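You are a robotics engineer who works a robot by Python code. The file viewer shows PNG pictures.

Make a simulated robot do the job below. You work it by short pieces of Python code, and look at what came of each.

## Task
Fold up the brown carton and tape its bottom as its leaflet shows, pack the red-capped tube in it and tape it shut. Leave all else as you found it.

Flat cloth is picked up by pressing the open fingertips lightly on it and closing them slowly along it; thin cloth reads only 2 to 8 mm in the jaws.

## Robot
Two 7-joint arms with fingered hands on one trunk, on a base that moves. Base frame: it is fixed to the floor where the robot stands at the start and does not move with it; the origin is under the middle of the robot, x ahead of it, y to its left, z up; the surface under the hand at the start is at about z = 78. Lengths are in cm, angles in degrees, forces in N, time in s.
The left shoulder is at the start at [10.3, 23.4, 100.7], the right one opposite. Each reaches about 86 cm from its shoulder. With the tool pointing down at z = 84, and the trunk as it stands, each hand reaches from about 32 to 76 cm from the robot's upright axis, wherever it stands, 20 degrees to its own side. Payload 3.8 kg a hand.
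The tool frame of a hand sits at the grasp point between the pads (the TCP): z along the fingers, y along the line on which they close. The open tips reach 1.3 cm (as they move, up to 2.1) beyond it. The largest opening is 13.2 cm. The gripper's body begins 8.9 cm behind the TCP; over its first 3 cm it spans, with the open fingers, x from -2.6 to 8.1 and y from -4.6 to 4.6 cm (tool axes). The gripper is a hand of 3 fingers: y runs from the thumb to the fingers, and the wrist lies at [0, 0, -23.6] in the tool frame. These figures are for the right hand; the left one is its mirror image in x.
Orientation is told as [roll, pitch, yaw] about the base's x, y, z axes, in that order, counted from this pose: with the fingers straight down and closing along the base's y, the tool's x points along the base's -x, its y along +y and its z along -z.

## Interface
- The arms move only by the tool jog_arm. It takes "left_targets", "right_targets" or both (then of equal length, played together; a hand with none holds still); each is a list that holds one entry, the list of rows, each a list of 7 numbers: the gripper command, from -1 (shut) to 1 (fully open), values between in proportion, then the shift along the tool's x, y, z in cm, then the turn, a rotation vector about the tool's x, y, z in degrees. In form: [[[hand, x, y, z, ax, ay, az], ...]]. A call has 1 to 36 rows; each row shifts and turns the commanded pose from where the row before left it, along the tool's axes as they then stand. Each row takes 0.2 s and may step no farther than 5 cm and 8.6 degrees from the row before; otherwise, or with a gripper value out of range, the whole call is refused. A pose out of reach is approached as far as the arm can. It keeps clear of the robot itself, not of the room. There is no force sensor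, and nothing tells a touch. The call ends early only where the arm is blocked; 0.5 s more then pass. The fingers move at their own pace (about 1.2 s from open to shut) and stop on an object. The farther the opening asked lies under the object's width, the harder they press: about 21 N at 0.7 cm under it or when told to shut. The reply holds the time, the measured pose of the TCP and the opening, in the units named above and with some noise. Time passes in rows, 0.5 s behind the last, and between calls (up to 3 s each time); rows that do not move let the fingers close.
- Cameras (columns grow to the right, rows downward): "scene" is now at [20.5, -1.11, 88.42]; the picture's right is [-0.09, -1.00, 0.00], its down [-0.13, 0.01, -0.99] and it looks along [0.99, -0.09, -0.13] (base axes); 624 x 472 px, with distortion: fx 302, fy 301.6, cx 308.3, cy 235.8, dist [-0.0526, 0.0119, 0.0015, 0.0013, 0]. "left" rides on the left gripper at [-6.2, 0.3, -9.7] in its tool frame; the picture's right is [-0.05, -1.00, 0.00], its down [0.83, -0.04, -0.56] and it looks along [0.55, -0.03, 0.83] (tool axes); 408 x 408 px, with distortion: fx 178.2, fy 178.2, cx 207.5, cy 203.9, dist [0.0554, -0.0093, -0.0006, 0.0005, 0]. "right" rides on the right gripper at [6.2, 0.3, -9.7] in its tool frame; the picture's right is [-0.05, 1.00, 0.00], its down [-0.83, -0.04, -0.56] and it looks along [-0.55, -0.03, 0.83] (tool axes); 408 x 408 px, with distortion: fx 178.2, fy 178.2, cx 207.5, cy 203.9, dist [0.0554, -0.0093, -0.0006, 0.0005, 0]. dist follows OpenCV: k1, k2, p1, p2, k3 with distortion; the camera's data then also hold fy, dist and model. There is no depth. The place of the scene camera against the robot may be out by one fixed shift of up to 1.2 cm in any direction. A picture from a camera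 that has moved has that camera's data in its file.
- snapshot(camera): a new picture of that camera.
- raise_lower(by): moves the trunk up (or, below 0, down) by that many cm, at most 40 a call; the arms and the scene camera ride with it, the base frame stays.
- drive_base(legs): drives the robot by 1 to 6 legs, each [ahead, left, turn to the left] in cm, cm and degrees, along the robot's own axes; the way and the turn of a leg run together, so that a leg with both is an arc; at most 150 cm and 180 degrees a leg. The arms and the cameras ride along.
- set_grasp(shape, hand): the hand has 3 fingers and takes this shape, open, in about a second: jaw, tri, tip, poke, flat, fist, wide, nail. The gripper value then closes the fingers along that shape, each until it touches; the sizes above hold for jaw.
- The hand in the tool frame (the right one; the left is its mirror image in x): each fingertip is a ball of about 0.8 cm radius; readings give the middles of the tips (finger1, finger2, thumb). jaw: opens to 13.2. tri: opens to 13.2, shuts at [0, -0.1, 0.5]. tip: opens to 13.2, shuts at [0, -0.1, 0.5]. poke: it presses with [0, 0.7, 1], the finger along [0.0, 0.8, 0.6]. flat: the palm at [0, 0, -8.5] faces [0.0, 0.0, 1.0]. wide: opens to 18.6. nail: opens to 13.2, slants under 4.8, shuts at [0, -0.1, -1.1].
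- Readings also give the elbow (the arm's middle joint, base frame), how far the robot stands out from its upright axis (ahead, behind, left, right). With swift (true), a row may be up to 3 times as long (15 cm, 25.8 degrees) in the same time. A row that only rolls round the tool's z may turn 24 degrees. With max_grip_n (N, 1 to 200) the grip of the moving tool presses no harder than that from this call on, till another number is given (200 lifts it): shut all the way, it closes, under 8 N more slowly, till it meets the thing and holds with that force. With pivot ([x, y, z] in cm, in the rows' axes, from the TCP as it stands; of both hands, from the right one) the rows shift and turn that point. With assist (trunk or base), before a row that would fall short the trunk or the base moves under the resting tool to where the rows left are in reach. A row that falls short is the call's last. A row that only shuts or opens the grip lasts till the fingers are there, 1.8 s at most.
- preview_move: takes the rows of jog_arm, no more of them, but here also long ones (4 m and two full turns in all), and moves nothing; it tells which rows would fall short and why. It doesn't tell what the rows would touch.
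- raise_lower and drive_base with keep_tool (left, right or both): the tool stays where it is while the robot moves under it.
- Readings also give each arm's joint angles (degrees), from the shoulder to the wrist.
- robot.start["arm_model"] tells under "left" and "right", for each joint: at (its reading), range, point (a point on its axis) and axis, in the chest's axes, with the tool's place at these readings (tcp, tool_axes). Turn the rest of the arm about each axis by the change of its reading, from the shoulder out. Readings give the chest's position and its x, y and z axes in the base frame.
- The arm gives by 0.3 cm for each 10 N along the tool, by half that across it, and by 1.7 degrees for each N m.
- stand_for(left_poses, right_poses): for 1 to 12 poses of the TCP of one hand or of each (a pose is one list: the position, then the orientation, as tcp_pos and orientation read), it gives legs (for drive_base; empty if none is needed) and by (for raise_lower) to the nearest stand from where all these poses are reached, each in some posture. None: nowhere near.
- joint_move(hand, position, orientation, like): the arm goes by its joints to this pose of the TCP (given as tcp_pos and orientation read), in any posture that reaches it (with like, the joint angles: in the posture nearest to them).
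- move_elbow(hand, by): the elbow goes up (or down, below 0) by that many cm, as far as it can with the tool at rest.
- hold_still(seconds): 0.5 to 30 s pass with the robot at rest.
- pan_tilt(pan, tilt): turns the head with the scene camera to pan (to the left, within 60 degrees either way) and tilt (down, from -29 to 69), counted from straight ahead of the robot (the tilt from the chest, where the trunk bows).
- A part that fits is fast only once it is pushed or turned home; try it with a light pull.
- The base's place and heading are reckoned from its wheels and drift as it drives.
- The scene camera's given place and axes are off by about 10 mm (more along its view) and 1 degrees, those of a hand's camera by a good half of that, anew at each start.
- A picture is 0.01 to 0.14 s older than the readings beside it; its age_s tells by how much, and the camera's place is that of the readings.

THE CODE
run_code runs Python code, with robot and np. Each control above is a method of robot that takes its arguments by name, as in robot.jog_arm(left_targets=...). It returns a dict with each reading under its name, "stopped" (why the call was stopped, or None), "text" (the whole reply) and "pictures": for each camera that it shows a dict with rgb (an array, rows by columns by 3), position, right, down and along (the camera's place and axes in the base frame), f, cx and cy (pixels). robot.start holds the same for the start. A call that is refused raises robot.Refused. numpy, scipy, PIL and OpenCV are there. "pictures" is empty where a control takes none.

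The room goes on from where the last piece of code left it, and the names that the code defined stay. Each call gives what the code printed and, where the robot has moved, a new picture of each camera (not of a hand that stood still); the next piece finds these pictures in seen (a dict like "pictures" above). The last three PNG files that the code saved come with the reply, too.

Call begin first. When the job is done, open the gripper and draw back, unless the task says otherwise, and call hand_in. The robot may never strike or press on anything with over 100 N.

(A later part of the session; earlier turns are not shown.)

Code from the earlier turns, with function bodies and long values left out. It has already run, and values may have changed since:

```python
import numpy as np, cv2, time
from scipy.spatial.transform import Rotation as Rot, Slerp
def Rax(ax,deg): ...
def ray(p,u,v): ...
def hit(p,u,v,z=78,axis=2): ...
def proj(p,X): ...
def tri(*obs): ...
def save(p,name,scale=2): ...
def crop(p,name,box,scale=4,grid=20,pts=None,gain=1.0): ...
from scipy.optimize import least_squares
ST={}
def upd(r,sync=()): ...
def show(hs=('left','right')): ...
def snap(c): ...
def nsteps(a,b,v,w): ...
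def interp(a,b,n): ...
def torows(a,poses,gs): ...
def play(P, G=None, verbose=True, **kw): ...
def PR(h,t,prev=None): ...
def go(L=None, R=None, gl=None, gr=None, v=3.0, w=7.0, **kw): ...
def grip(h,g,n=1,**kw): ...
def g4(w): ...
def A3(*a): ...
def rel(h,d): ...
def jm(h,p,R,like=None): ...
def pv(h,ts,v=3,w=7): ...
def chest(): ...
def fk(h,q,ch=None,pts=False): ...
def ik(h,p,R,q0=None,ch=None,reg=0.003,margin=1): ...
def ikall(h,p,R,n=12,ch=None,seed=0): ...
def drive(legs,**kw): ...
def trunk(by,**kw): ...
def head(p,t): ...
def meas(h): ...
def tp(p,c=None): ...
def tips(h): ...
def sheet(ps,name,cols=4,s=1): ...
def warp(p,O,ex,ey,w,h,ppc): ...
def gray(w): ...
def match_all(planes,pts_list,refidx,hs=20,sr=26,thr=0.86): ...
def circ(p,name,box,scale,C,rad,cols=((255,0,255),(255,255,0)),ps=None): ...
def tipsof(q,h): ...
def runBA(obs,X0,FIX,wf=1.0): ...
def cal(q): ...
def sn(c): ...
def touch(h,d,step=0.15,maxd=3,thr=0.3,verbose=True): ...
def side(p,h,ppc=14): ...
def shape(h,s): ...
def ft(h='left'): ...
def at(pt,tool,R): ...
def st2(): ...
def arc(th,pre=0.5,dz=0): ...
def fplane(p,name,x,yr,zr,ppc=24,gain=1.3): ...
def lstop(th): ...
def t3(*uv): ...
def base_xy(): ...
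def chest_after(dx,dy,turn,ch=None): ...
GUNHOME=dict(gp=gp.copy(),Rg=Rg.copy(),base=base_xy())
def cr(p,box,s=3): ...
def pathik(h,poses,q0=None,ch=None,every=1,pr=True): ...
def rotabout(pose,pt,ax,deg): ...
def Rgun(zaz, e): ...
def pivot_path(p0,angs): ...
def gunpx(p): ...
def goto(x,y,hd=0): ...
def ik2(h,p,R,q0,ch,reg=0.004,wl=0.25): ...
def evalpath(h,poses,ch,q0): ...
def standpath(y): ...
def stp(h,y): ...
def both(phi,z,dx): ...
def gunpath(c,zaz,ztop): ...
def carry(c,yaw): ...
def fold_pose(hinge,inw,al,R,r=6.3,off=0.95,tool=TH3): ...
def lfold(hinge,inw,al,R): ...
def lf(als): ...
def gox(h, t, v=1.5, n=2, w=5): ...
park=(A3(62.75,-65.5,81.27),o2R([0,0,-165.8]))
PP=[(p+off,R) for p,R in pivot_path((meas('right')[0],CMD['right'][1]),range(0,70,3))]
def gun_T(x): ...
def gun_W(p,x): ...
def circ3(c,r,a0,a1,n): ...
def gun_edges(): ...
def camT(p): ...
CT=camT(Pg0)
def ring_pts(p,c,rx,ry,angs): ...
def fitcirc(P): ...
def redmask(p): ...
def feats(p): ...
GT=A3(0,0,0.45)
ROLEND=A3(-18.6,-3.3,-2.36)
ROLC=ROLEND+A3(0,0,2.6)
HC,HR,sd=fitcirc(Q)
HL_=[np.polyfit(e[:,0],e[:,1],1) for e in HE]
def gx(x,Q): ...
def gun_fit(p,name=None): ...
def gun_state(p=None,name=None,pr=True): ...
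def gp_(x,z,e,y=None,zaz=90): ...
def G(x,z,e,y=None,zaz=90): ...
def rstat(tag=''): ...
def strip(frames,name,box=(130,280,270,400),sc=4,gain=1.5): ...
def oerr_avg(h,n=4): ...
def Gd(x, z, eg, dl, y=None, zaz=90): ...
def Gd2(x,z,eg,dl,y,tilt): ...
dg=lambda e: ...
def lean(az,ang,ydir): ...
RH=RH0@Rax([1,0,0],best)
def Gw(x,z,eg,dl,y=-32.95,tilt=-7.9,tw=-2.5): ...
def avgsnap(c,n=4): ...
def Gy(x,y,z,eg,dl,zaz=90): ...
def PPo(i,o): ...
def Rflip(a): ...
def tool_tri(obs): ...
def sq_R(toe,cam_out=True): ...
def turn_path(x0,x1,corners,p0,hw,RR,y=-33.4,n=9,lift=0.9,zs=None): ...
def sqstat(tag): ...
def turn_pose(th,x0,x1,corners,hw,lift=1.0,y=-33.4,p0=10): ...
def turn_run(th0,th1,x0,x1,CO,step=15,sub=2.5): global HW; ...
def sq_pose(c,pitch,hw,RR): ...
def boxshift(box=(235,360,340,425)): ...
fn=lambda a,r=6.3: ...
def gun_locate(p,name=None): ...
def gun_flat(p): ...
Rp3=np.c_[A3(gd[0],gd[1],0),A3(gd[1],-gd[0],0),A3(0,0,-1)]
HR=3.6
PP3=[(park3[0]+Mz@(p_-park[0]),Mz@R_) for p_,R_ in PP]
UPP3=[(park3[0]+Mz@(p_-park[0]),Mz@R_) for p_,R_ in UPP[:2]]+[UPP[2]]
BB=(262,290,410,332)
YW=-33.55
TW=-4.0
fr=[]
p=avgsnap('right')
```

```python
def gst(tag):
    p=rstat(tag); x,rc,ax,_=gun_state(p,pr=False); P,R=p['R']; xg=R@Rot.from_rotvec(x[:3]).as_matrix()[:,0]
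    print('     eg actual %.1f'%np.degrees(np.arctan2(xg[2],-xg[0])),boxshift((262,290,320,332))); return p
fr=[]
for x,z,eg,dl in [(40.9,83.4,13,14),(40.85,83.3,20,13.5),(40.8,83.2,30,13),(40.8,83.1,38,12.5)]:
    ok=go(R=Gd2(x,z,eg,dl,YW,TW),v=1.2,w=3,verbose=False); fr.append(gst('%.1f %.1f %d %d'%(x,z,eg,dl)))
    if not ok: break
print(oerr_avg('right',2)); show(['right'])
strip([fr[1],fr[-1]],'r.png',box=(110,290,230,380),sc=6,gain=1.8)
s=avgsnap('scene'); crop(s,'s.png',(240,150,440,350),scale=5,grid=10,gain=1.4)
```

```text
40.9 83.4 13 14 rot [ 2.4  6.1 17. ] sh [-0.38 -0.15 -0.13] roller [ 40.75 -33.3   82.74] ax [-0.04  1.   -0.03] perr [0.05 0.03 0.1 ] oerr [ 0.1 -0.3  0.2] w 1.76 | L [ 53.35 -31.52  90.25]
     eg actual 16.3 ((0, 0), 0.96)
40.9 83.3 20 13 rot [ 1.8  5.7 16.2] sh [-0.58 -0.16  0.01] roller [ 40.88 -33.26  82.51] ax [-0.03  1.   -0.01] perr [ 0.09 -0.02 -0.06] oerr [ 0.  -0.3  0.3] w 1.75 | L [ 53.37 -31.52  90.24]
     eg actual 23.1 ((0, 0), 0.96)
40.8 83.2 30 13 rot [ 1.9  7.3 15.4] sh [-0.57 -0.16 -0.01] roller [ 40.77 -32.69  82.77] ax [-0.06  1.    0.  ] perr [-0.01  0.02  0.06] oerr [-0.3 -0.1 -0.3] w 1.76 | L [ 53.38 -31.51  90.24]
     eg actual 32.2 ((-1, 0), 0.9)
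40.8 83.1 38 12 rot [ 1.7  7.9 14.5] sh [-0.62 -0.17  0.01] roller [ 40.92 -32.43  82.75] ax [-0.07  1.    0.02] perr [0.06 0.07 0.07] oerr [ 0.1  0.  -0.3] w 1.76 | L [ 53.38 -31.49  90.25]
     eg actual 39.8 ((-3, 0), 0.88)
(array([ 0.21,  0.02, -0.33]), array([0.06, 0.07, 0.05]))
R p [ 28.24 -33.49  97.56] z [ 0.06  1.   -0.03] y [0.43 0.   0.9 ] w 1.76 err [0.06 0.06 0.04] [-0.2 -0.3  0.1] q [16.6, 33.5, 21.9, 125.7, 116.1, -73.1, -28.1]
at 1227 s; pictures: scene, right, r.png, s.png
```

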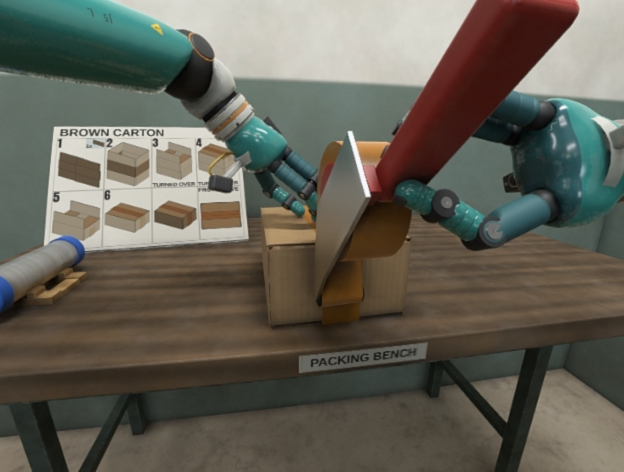

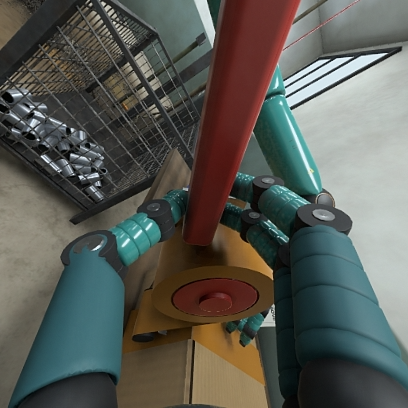

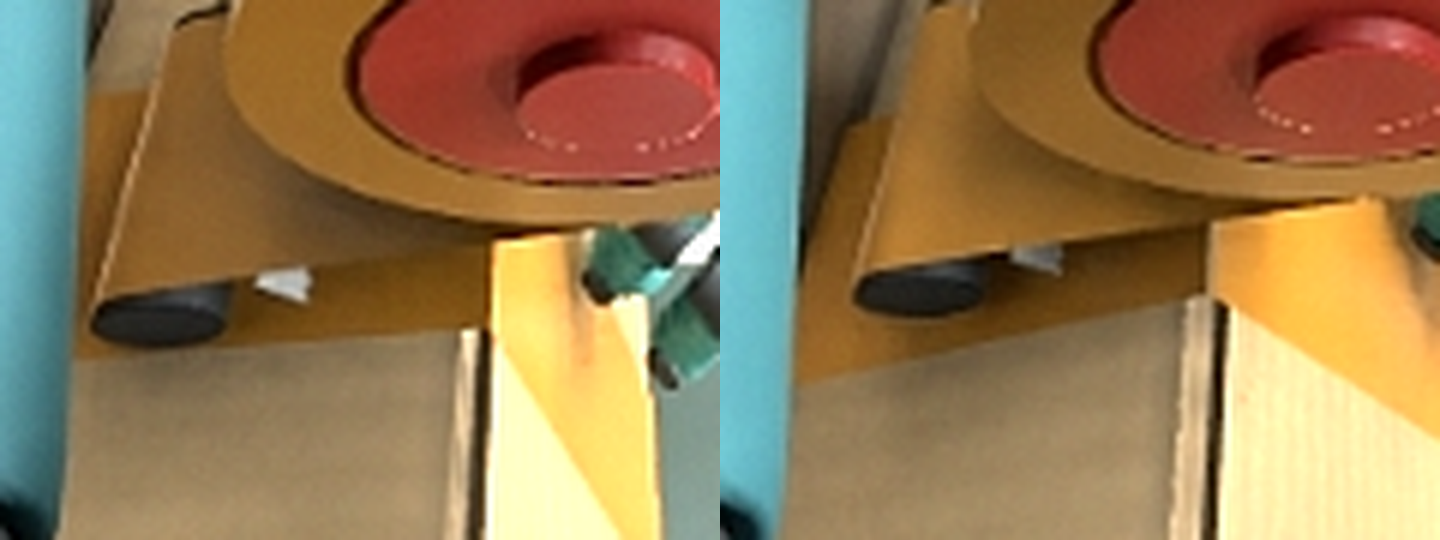

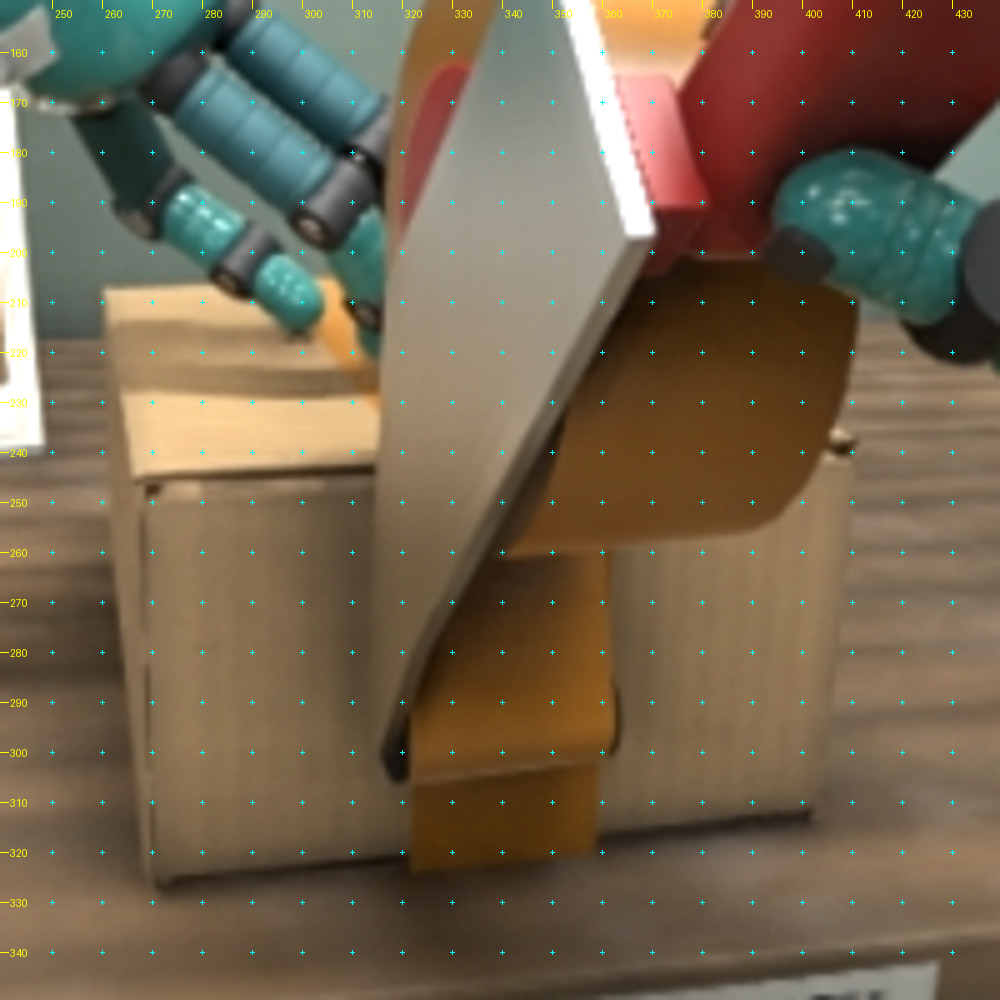

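```python
YW=-33.3; TW=-6.3
fr=[]
for x,z,eg,dl in [(40.7,83.1,39,14),(40.8,83.1,40,16.5),(40.8,83.1,44,16.5),(40.8,83.1,48,16.5),(40.8,83.1,51,16.5)]:
    ok=go(R=Gd2(x,z,eg,dl,YW,TW),v=0.8,w=2,verbose=False); fr.append(gst('%.1f %.1f %d %d'%(x,z,eg,dl)))
    if not ok: break
print(oerr_avg('right',2)); show(['right'])
strip([fr[1],fr[-2],fr[-1]],'r.png',box=(115,300,205,375),sc=5,gain=1.8)
s=avgsnap('scene'); crop(s,'s.png',(240,150,440,350),scale=5,grid=10,gain=1.4)
```

```text
40.7 83.1 39 14 rot [ 1.5  7.7 15.3] sh [-0.62 -0.17  0.03] roller [ 40.94 -32.92  83.  ] ax [-0.03  1.    0.  ] perr [0.01 0.01 0.19] oerr [ 0.   0.1 -0. ] w 1.78 | L [ 53.36 -31.5   90.26]
     eg actual 40.3 ((0, 0), 0.93)
40.8 83.1 40 16 rot [ 1.7  7.8 17.4] sh [-0.56 -0.24 -0.04] roller [ 40.94 -32.87  82.88] ax [-0.03  1.    0.01] perr [-0.03  0.03  0.05] oerr [-0.   0.3  0.4] w 1.79 | L [ 53.34 -31.54  90.23]
     eg actual 41.4 ((0, 0), 0.93)
40.8 83.1 44 16 rot [ 1.8  8.3 17.4] sh [-0.4  -0.25 -0.17] roller [ 40.86 -32.99  83.03] ax [-0.04  1.    0.01] perr [ 0.06 -0.03  0.14] oerr [0.  0.  0.4] w 1.79 | L [ 53.35 -31.51  90.25]
     eg actual 45.4 ((0, 0), 0.94)
40.8 83.1 48 16 rot [ 2.   8.3 18. ] sh [-0.4  -0.28 -0.17] roller [ 40.61 -32.93  82.92] ax [-0.04  1.    0.01] perr [-0.11  0.11  0.09] oerr [ 0.1 -0.1  0. ] w 1.79 | L [ 53.34 -31.51  90.26]
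     eg actual 49.6 ((0, 0), 0.95)
40.8 83.1 51 16 rot [ 2.   8.1 17.9] sh [-0.42 -0.28 -0.16] roller [ 40.63 -32.96  83.05] ax [-0.04  1.    0.01] perr [-0.07  0.03  0.23] oerr [-0.   0.1  0.2] w 1.79 | L [ 53.35 -31.5   90.27]
     eg actual 52.7 ((0, 0), 0.95)
(array([-0.1 ,  0.04,  0.23]), array([-0.07,  0.03,  0.23]))
R p [ 31.79 -33.27 100.31] z [ 0.09  0.99 -0.06] y [ 0.57 -0.    0.82] w 1.79 err [-0.07  0.03  0.23] [ 0.1  0.2 -0. ] q [23.1, 39.3, 20.3, 122.5, 115.6, -69.8, -13.9]
at 1232 s; pictures: scene, right, r.png, s.png
```

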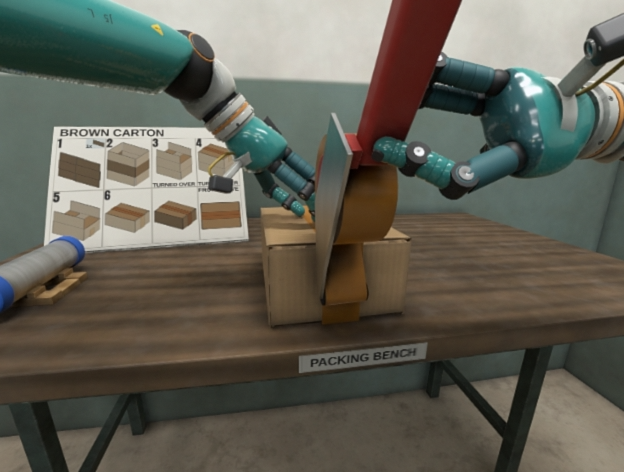

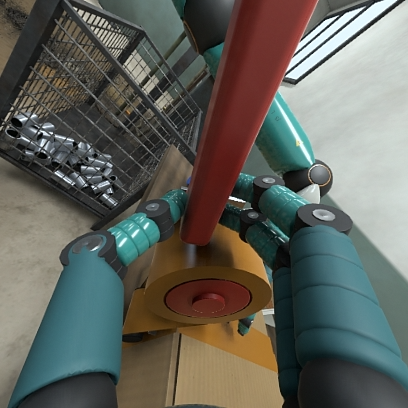

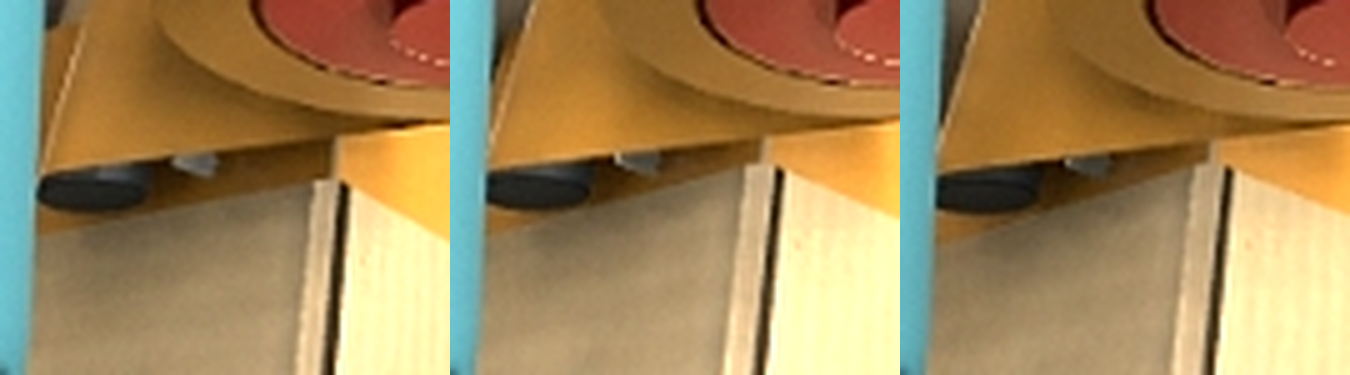

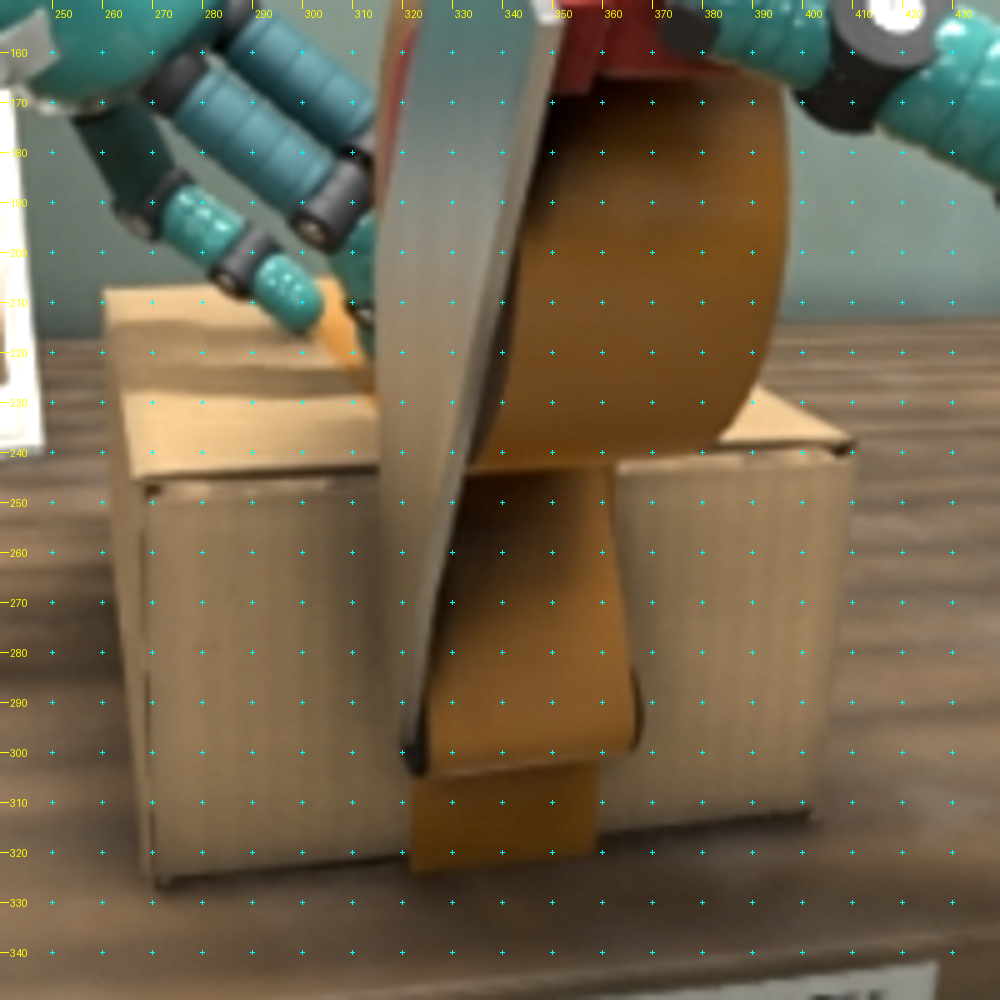

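```python
fr=[]
for x,z,eg,dl in [(40.5,83.1,50,14),(39.3,83.2,49,13.5),(38.0,83.3,48,13.5)]:
    ok=go(R=Gd2(x,z,eg,dl,YW,TW),v=0.6,w=2,verbose=False); fr.append(gst('%.1f %.1f %d %d'%(x,z,eg,dl)))
strip(fr,'r.png',box=(115,295,215,375),sc=5,gain=1.8)
s=avgsnap('scene'); crop(s,'s.png',(240,150,440,350),scale=5,grid=10,gain=1.4)
```

```text
40.5 83.1 50 14 rot [ 1.7  7.8 15. ] sh [-0.69 -0.23  0.06] roller [ 40.93 -32.84  82.73] ax [-0.03  1.    0.01] perr [ 0.12  0.07 -0.02] oerr [-0.1  0.  -0.2] w 1.78 | L [ 53.37 -31.5   90.25]
     eg actual 50.9 ((0, 0), 0.95)
39.3 83.2 49 13 rot [ 1.9  8.  14.5] sh [-0.72 -0.23  0.08] roller [ 39.58 -32.9   82.86] ax [-0.04  1.    0.01] perr [ 0.12 -0.01  0.15] oerr [ 0.1 -0.   0.4] w 1.78 | L [ 53.38 -31.5   90.25]
     eg actual 50.5 ((0, 0), 0.95)
38.0 83.3 48 13 rot [ 2.1  8.1 14.5] sh [-0.66 -0.23  0.04] roller [ 38.33 -32.75  83.05] ax [-0.04  1.    0.  ] perr [-0.01  0.15  0.06] oerr [ 0.  -0.  -0.4] w 1.78 | L [ 53.36 -31.5   90.26]
     eg actual 48.7 ((0, 0), 0.95)
at 1235 s; pictures: scene, right, r.png, s.png
```

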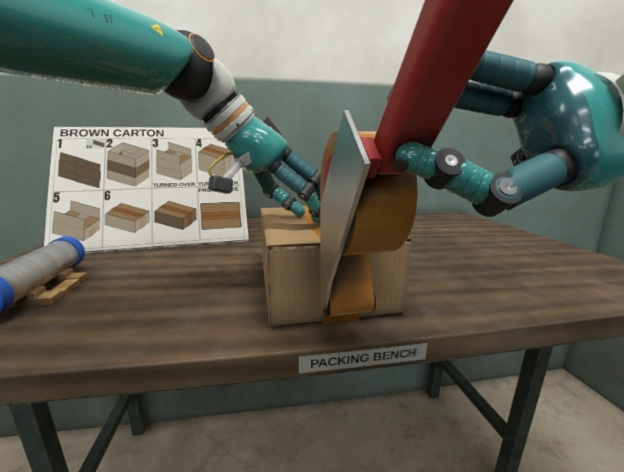

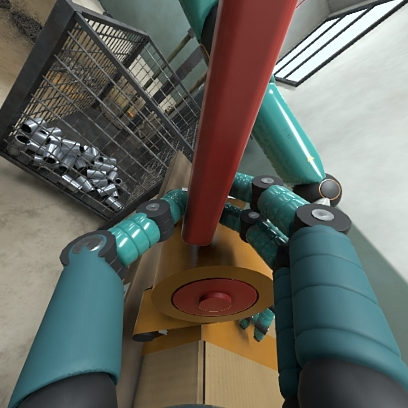

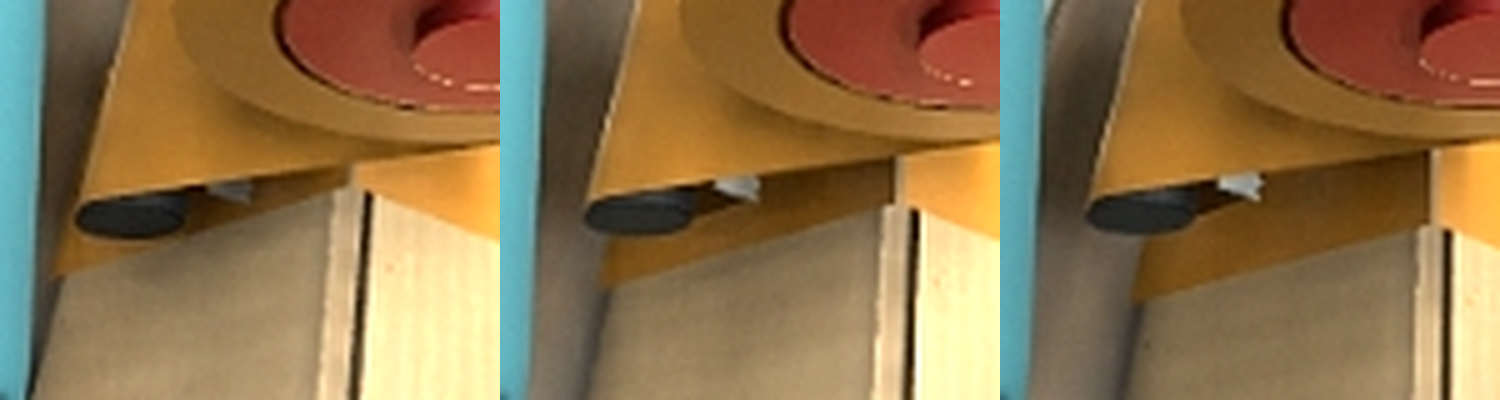

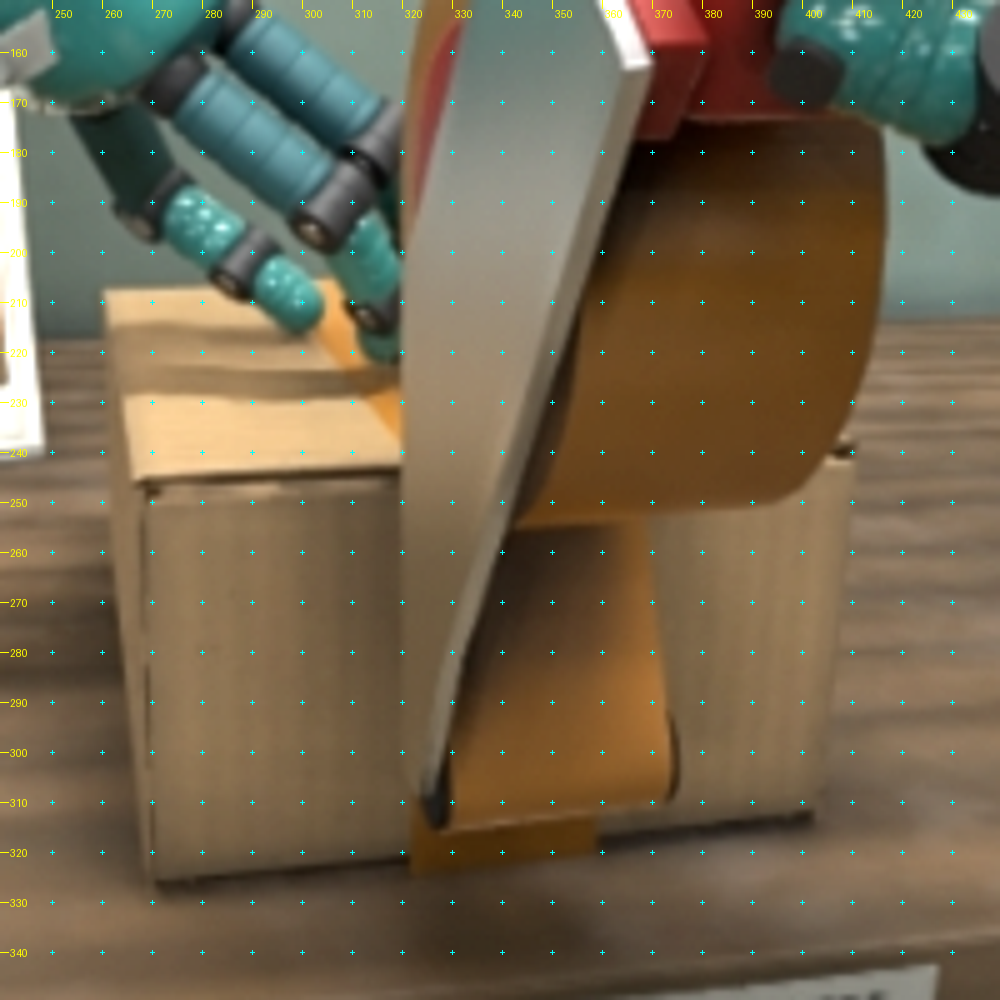

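```python
go(R=[Gy(35.5,-33.3,86,52,13),Gy(36,-44,90,65,13),Gy(42,-58,94,90,13,zaz=80)],v=2,w=4); rstat('away')
go(L=rel('left',A3(0,0.3,1.5)),v=0.5,verbose=False)
go(L=(A3(48,-20,101),RH))
s=avgsnap('scene',6); crop(s,'s.png',(240,170,440,350),scale=5.5,grid=0,gain=1.4)
p=avgsnap('left'); crop(p,'l.png',(130,0,330,220),scale=4.5,grid=0,gain=1.2)
```

```text
R p [ 45.19 -58.58 112.83] z [ 0.2   0.98 -0.07] y [ 0.96 -0.18  0.23] w 1.78 err [ 0.03 -0.02  0.01] [ 0.1 -0.3 -0.5] q [43.0, 71.7, 24.4, 63.5, 138.9, -95.8, 13.8]
away rot [ 1.9  6.1 11.2] sh [-0.87 -0.15  0.19] roller [ 42.76 -57.41  93.23] ax [0.15 0.99 0.04] perr [ 0.03 -0.02  0.01] oerr [-0.6  0.  -0.2] w 1.78 | L [ 53.38 -31.5   90.25]
L p [ 47.79 -19.78 100.89] z [ 0.18 -0.64 -0.75] y [-0.88 -0.44  0.17] w 3.57 err [-0.21  0.22 -0.11] [ 0.1 -0.2  0.1] q [106.0, 41.6, -60.2, 75.2, -73.2, 65.2, 74.4]
at 1242 s; pictures: scene, right, left, s.png, l.png
```

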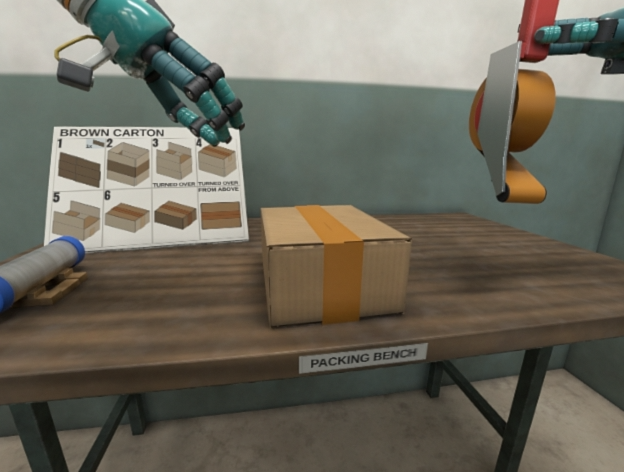

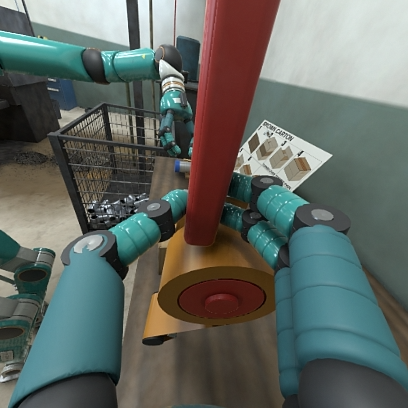

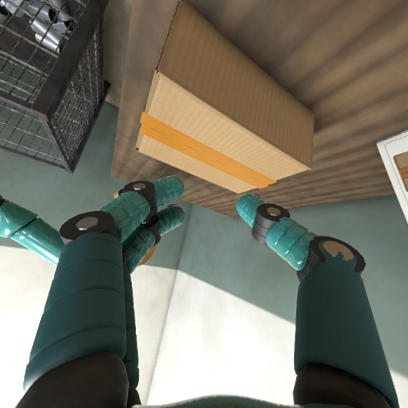

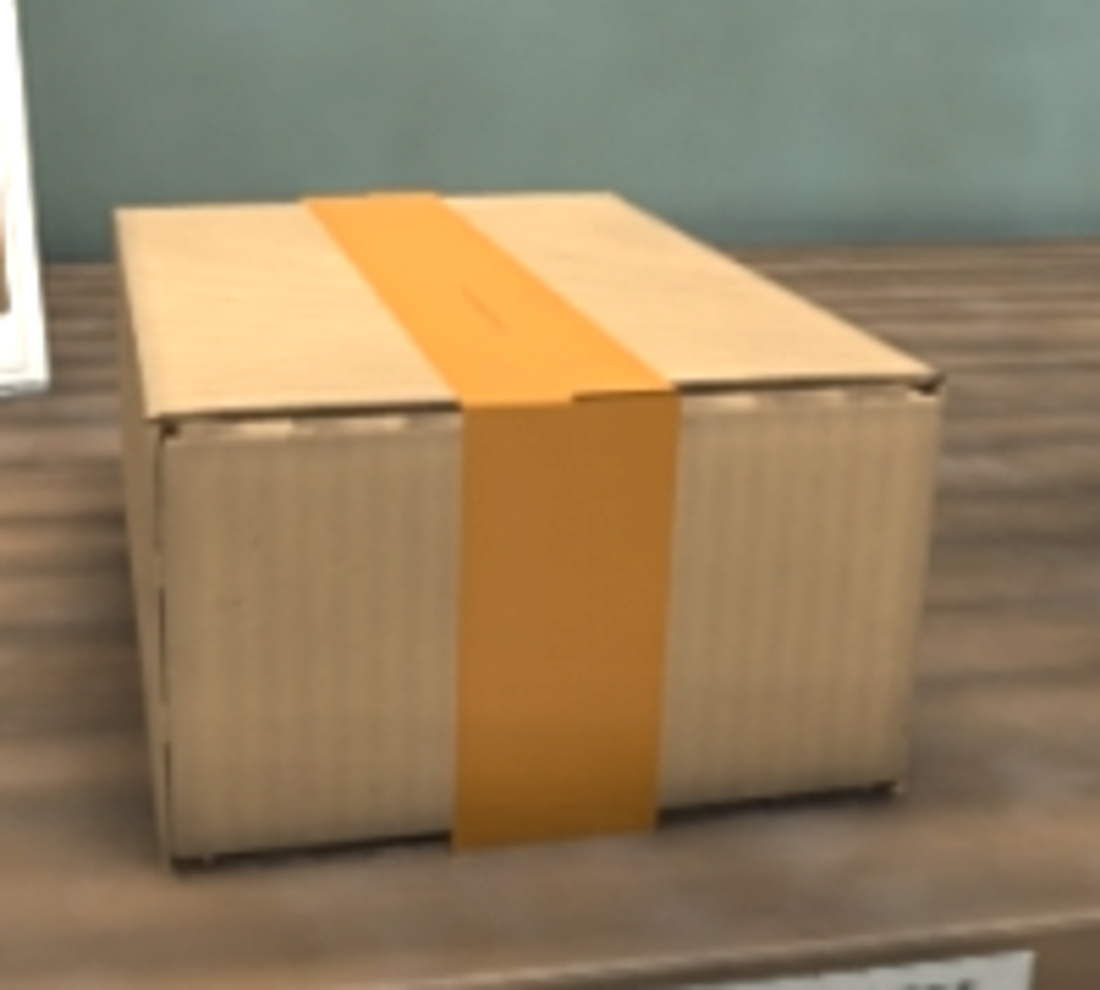

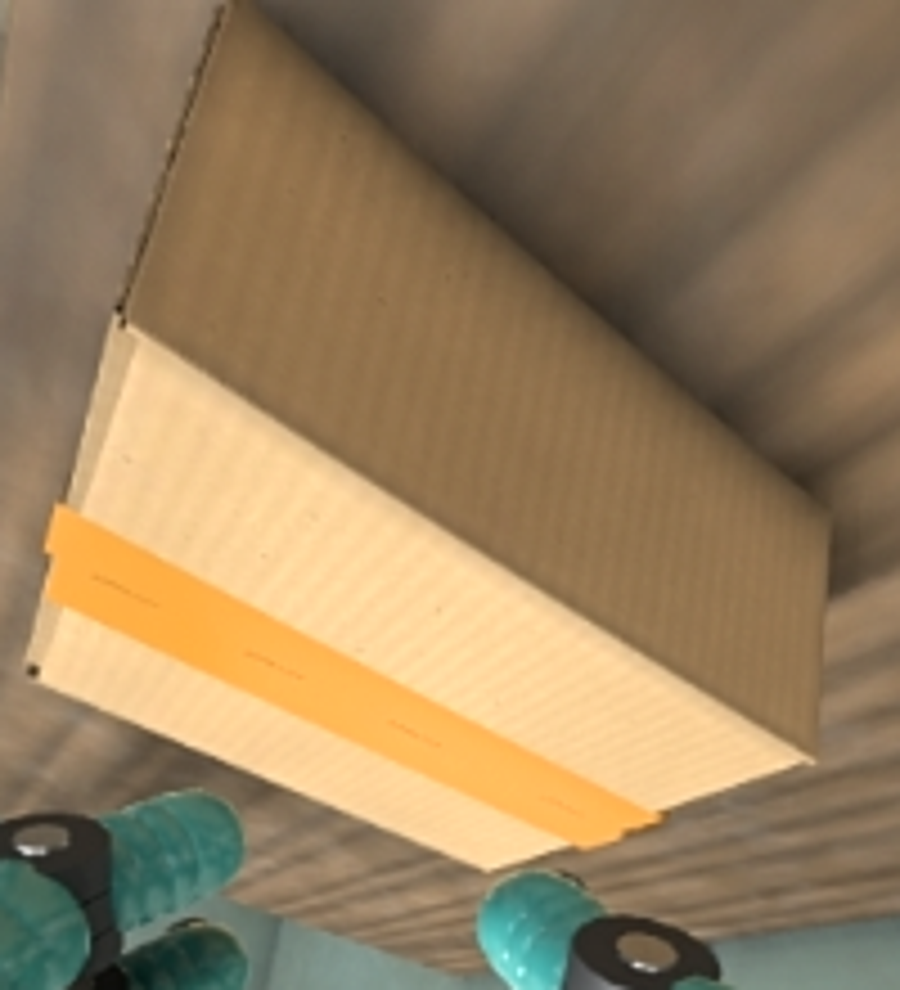

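```python
print(GUNHOME)
def Ryaw(yaw):
    a=np.radians(yaw); x=-A3(np.cos(a),np.sin(a),0); z=A3(0,0,-1); return np.c_[x,np.cross(z,x),z]
print(Ryaw(-163.7).round(2),Rp3.round(2))
SL=[(A3(61.85,-65.7,81.25),Ryaw(-163.7)),(A3(60,-67,81.25),Ryaw(-130)),(A3(57,-68,81.25),Ryaw(-90)),(A3(62,-66,81.25),Ryaw(-50)),(A3(72,-61,81.25),Ryaw(-10)),(A3(81.1,-57.3,81.25),Ryaw(9.9))]
b,hd=base_xy(); qR=ST['right_joint angles']
down=[UPP3[2],UPP3[1]]+PP3[22::-2]
for bx,by,bh in [(9.9,-45.9,17),(8.4,-42,10),(8.4,-45,10),(8.4,-38,0),(9,-45,15)]:
    ch=chest_after(bx-b[0],by-b[1],bh-hd)
    r_=evalpath('right',down+SL+[(SL[-1][0]+A3(0,0,8),SL[-1][1])],ch,qR)
    print((bx,by,bh),r_[:3]); print(r_[3][[0,2,7,13,16,18,19,20]].round())
```

```text
{'gp': array([ 81.1 , -57.3 ,  81.35]), 'Rg': array([[-0.99, -0.17,  0.  ],
       [-0.17,  0.99,  0.  ],
       [ 0.  ,  0.  , -1.  ]]), 'base': (array([  9.9 , -45.93,   0.  ]), 17.0)}
[[ 0.96  0.28  0.  ]
 [ 0.28 -0.96  0.  ]
 [-0.    0.   -1.  ]] [[ 0.96  0.28  0.  ]
 [ 0.28 -0.96  0.  ]
 [ 0.    0.   -1.  ]]
(9.9, -45.9, 17) (0.01, 16, 50)
[[ -5.  34.  52. 128. 119. -58.  50.]
 [-17.  47.  46. 120. 114. -61.  76.]
 [-12.  80.  32. 125.  93. -57. 114.]
 [ 52.  77. -30. 112.  79. -92. 134.]
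 [ 46.  89. -32. 124.  84. -82.  65.]
 [ 74.  66. -47.  87.  79. -91. -28.]
 [ 88.  51. -54.  52.  76. -90. -64.]
 [ 96.  54. -56.  54.  80. -97. -63.]]
(8.4, -42, 10) (0.04, 21, 52)
[[  2.  44.  43. 118. 124. -57.  45.]
 [ -9.  59.  36. 110. 121. -59.  70.]
 [  4.  91.  12. 114. 104. -51. 103.]
 [ 62.  71. -38. 103.  78. -93. 125.]
 [ 59.  84. -42. 115.  83. -84.  56.]
 [ 83.  59. -55.  75.  79. -90. -38.]
 [ 99.  35. -59.  23.  77. -86. -82.]
 [105.  39. -60.  28.  79. -94. -79.]]
(8.4, -45, 10) (0.12, 14, 58)
[[  2.  45.  39. 122. 120. -52.  48.]
 [ -8.  59.  33. 114. 118. -54.  74.]
 [ 13.  91.   4. 118. 100. -51. 111.]
 [ 66.  68. -42. 103.  77. -93. 129.]
 [ 64.  80. -46. 116.  82. -86.  60.]
 [ 86.  57. -58.  74.  80. -89. -35.]
 [101.  30. -62.  16.  78. -85. -82.]
 [107.  35. -62.  22.  80. -93. -80.]]
(8.4, -38, 0) (2.25, 9, 52)
[[ 14.  54.  28. 107. 130. -56.  38.]
 [  9.  70.  17.  98. 128. -59.  64.]
 [ 39.  82. -14. 105. 102. -62.  98.]
 [ 75.  63. -49.  92.  77. -93. 116.]
 [ 73.  75. -53. 105.  83. -86.  47.]
 [ 93.  48. -63.  60.  81. -88. -48.]
 [105.  24. -74.  11.  89. -79. -90.]
 [111.  25. -64.  11.  80. -87. -90.]]
(9, -45, 15) (0.01, 19, 50)
[[ -2.  38.  49. 125. 120. -57.  49.]
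 [-14.  51.  43. 117. 116. -60.  75.]
 [ -8.  84.  26. 121.  97. -55. 111.]
 [ 56.  75. -33. 109.  78. -93. 131.]
 [ 51.  87. -36. 121.  83. -83.  62.]
 [ 77.  64. -50.  82.  79. -91. -32.]
 [ 92.  46. -56.  43.  76. -89. -69.]
 [ 99.  50. -57.  46.  80. -96. -68.]]
at 1242 s; pictures: none, as the robot has not moved
```

```python
go(L=(A3(36,-10,104),RH),R=Gy(41,-56,96,95,11,zaz=70),v=2.5,w=4)
b,hd=base_xy(); d=Rax([0,0,1],-hd)@(A3(0,-45.9,0)-b)
drive([[float(d[0]),float(d[1]),0],[0,0,float(17-hd)]]); print(base_xy())
goto(9.4,-45.9,base_xy()[1])
head(-20,25); show(); rstat()
s=avgsnap('scene'); crop(s,'s.png',(0,0,624,472),scale=2,grid=20,gain=1.2)
```

```text
L p [ 35.78  -9.93 103.87] z [ 0.18 -0.64 -0.75] y [-0.88 -0.44  0.17] w 3.57 err [-0.22  0.07 -0.13] [ 0.2 -0.1  0.1] q [97.6, 68.1, -52.9, 107.8, -67.3, 64.6, 82.2]
R p [ 45.53 -57.81 114.49] z [ 0.35  0.93 -0.07] y [ 0.93 -0.34  0.11] w 1.78 err [ 0.06 -0.18  0.05] [ 0.1 -0.4 -0.2] q [31.9, 72.8, 30.6, 76.4, 138.8, -80.8, 25.7]
None [] [-4.39, -45.33, 10.7] [55.6, 28.0, 51.6, 70.2]
(array([  0.45, -45.54,   0.  ]), 16.799999999999997)
None [] [4.06, -46.87, 11.2] [55.7, 28.0, 51.6, 70.2]
(array([  9.02, -46.17,   0.  ]), 17.299999999999997)
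L p [ 54.77 -27.61 103.82] z [ 0.26 -0.61 -0.75] y [-0.82 -0.55  0.17] w 3.57 err [-0.03 -0.03  0.06] [0. 0. 0.] q [97.6, 68.1, -52.9, 107.7, -67.3, 64.7, 82.2]
R p [ 70.49 -73.67 114.52] z [ 0.23  0.97 -0.07] y [ 0.97 -0.22  0.11] w 1.82 err [-0.11  0.04  0.14] [-0.  -0.1  0.3] q [32.0, 72.9, 30.4, 76.3, 138.8, -80.8, 25.9]
 rot [ 2.2  6.1 10.1] sh [-0.88 -0.11  0.18] roller [ 66.17 -72.02  95.28] ax [0.19 0.98 0.04] perr [-0.11  0.04  0.14] oerr [ 0.3  0.  -0.1] w 1.82 | L [ 54.77 -27.61 103.82]
at 1251 s; pictures: scene, right, left, s.png
```

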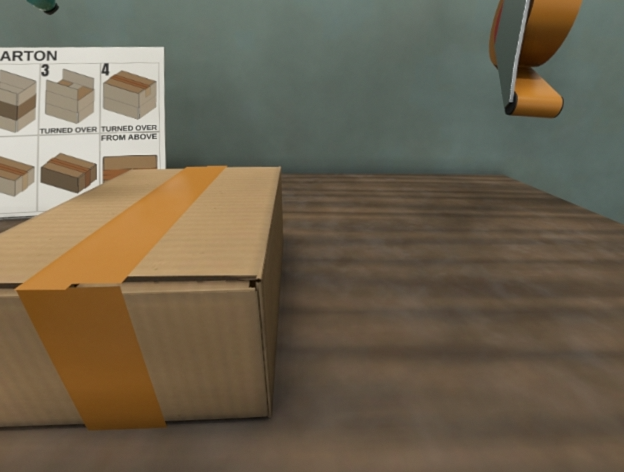

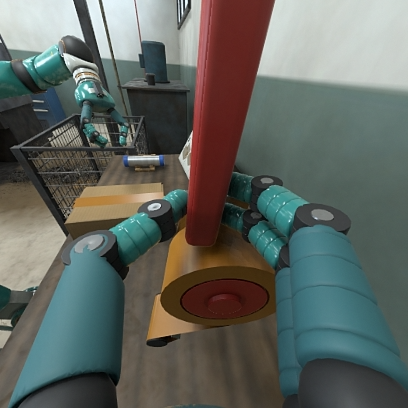

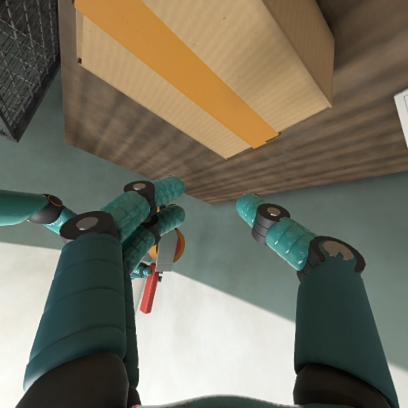

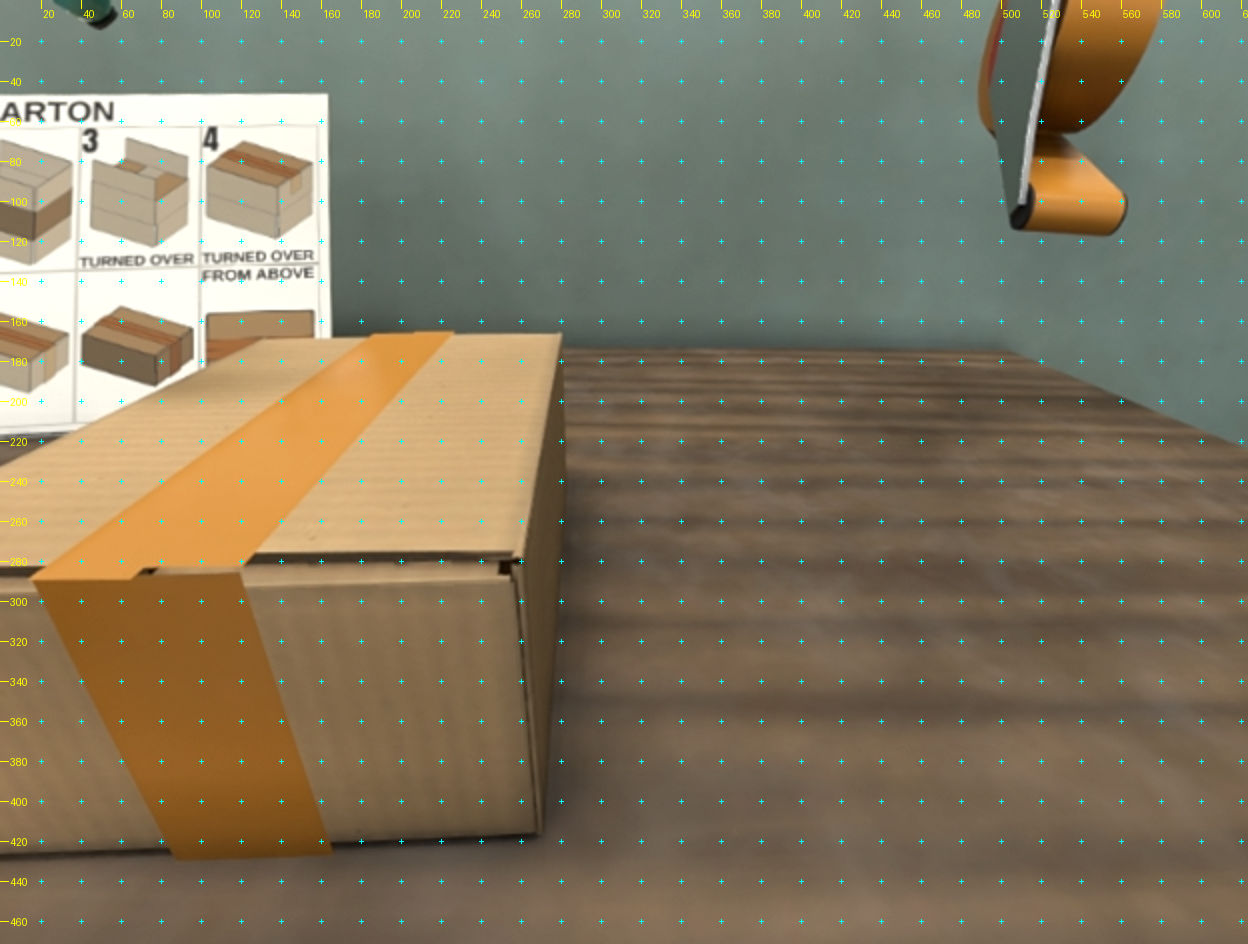

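```python
park4=(A3(65,-67,81.27),Ryaw(-158)); Mz4=park4[1]@park[1].T
PP4=[(park4[0]+Mz4@(p_-park[0]),Mz4@R_) for p_,R_ in PP]
def hand_for(t,rot,sh,dz=0):
    Rh=t[1]@Rot.from_rotvec(np.radians(rot)).as_matrix().T
    return (t[0]+A3(0,0,dz)+t[1]@GT-Rh@(GT+np.array(sh,float)),Rh)
rot=[1.5,4.0,9.5]; sh=[-0.5,0,0]
path=[hand_for((A3(62,-71,104),Rgun(62,100)),rot,sh),hand_for(PP4[22],rot,sh,7),hand_for(PP4[22],rot,sh,3)]
r_=evalpath('right',path+[hand_for(PP4[i],rot,sh,0.5) for i in(22,18,14,10,6,3,0)],chest(),ST['right_joint angles']); print(r_[:3])
for q_ in r_[3]: print(q_.round(),fk('right',q_,chest(),True)[2][3].round())
head(-40,25)
go(R=path,v=2,w=4); p=rstat('hang')
s=avgsnap('scene'); crop(s,'s.png',(200,40,560,340),scale=3,grid=0,gain=1.2)
```

```text
(0.01, 18, 27)
[  2.  51.  46. 115. 124. -58.  41.] [ 24. -95.  92.]
[-12.  66.  49. 107. 125. -68.  68.] [ 23. -99. 101.]
[-11.  63.  44. 106. 123. -66.  64.] [ 23. -98. 100.]
[-11.  61.  41. 105. 121. -65.  61.] [ 22. -98.  99.]
[-10.  72.  36. 109. 114. -61.  73.] [ 26. -99. 103.]
[ -7.  85.  27. 110. 109. -58.  85.] [ 31. -99. 109.]
[ 15.  92.   5. 110. 102. -63.  97.] [ 36. -97. 111.]
[ 40.  83. -14. 108.  89. -81. 106.] [ 41. -94. 107.]
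[ 51.  78. -25. 105.  83. -90. 110.] [ 44. -91. 105.]
[ 61.  73. -37. 100.  79. -97. 112.] [ 47. -88. 104.]
R p [ 60.58 -76.59  94.3 ] z [ 0.37  0.8  -0.47] y [ 0.66 -0.58 -0.48] w 1.67 err [-0.03 -0.02 -0.01] [ 0.2 -0.1  0.3] q [-14.4, 65.9, 42.7, 105.9, 126.6, -63.0, 61.0]
hang rot [-61.4 -22.6 -15.1] sh [ 8.27  1.64 -4.72] roller [ 50.65 -86.14  91.67] ax [ 0.62 -0.21 -0.76] perr [-0.03 -0.02 -0.01] oerr [ 0.3  0.  -0.2] w 1.67 | L [ 54.77 -27.6  103.83]
at 1256 s; pictures: scene, right, s.png
```

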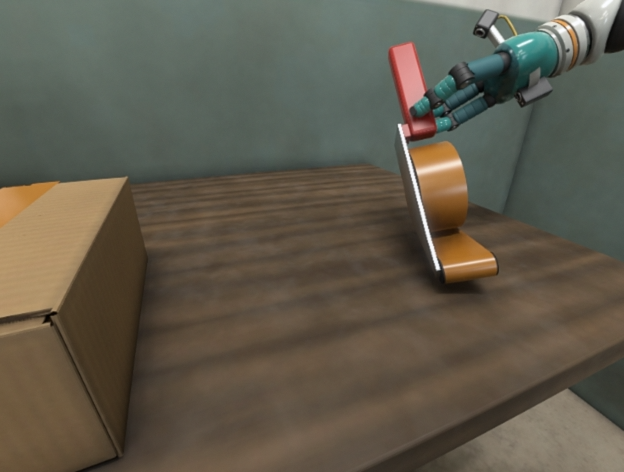

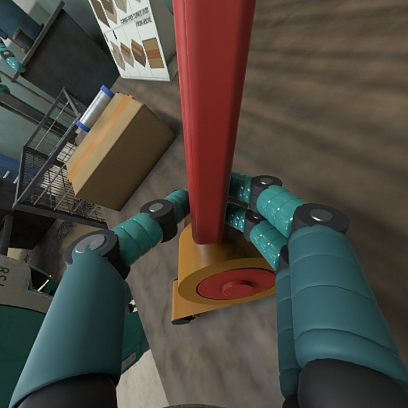

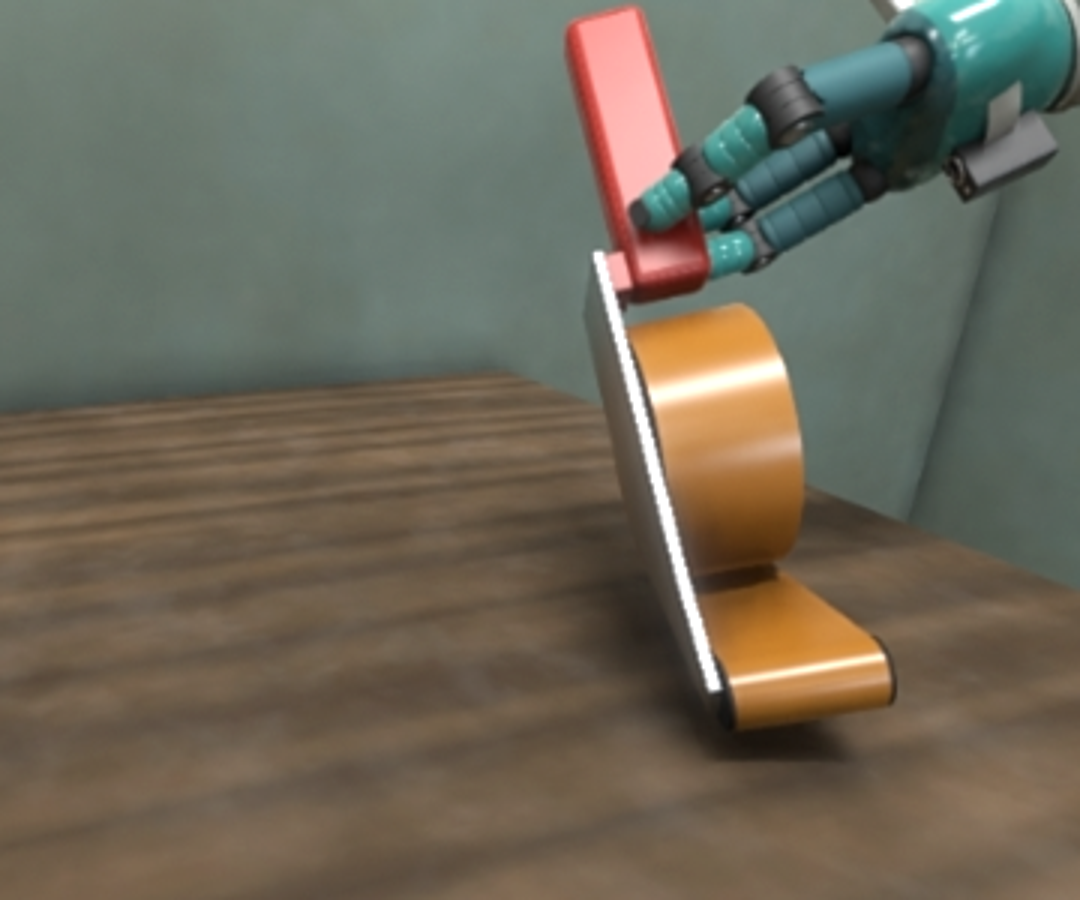

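```python
p=avgsnap('right'); F_,c_=feats(p); print(F_,len(c_),c_.min(0),c_.max(0))
def gun_fit2(p,x0,name=None):
    F,c=feats(p); o=CT['position']
    Dh=np.array([[ray(CT,F[v][k],v)[1] for v in F] for k in(0,1)]); Dc=np.array([ray(CT,*u)[1] for u in c])
    def f(x):
        M=Rot.from_rotvec(x[:3]).as_matrix(); og=GT+M.T@(o-GT-x[3:6]); r=[]
        for k in(0,1):
            d=Dh[k]@M; Q=og+d*((-0.9-og[2])/d[:,2:]); r.append((Q[:,1]-np.polyval(HL_[k],Q[:,0]))/0.04)
        d=Dc@M; Q=og+d*((-2.31-og[2])/d[:,2:]); r.append((np.linalg.norm(Q[:,:2]-HC,axis=1)-HR)/0.12)
        return np.r_[np.concatenate(r),(x[:3]-x0[:3])/A3(0.08,0.3,0.3),(x[3:]-x0[3:])/0.2]
    s=least_squares(f,x0,loss='soft_l1'); x=s.x
    P,R=p['R']
    if name:
        C=np.vstack([circ3(ROLEND,1.2,0,360,16)[0],circ3(np.r_[HC,-2.31],HR,0,360,24)[0]])
        crop(p,name,(110,180,320,380),4,grid=0,pts=P+gx(x,C)@R.T,gain=1.3)
    M=R@Rot.from_rotvec(x[:3]).as_matrix()
    print('rot',np.degrees(x[:3]).round(1),'sh',x[3:].round(2),'res %.2f'%np.median(np.abs(s.fun)),'roller',(P+R@gx(x,ROLC)).round(2),'gx',M[:,0].round(2),'gz',M[:,2].round(2),'w',ST['right_width'])
    return x
xg=gun_fit2(p,np.r_[np.radians([2,14,6]),-0.9,-0.1,0.2],'r.png')
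print(PP4[22][1][:,0],PP4[22][1][:,2])
print(tri((s,200+735/3,40+728/3),(s,200+735/3,40+728/3)) if 0 else hit(s,200+800/3,40+745/3,z=78.05))
```

```text
{10: (np.float32(171.53448), np.float32(253.81024)), 50: (np.float32(175.36206), np.float32(248.10464)), 90: (np.float32(179.1), np.float32(241.88512)), 130: (np.float32(181.92857), np.float32(236.33334)), 165: (np.float32(184.89536), np.float32(231.38889)), 225: (np.float32(191.57463), np.float32(221.72636))} 37 [197. 268.] [267. 298.]
rot [ 6.1 13.5  3.2] sh [-1.08  0.06  0.42] res 0.27 roller [ 46.82 -72.82  80.17] gx [ 0.6 -0.1  0.8] gz [ 0.45  0.86 -0.23] w 1.67
[ 0.73 -0.02  0.68] [ 0.41  0.82 -0.41]
[ 46.88 -74.09  78.05]
at 1256 s; pictures: r.png
```

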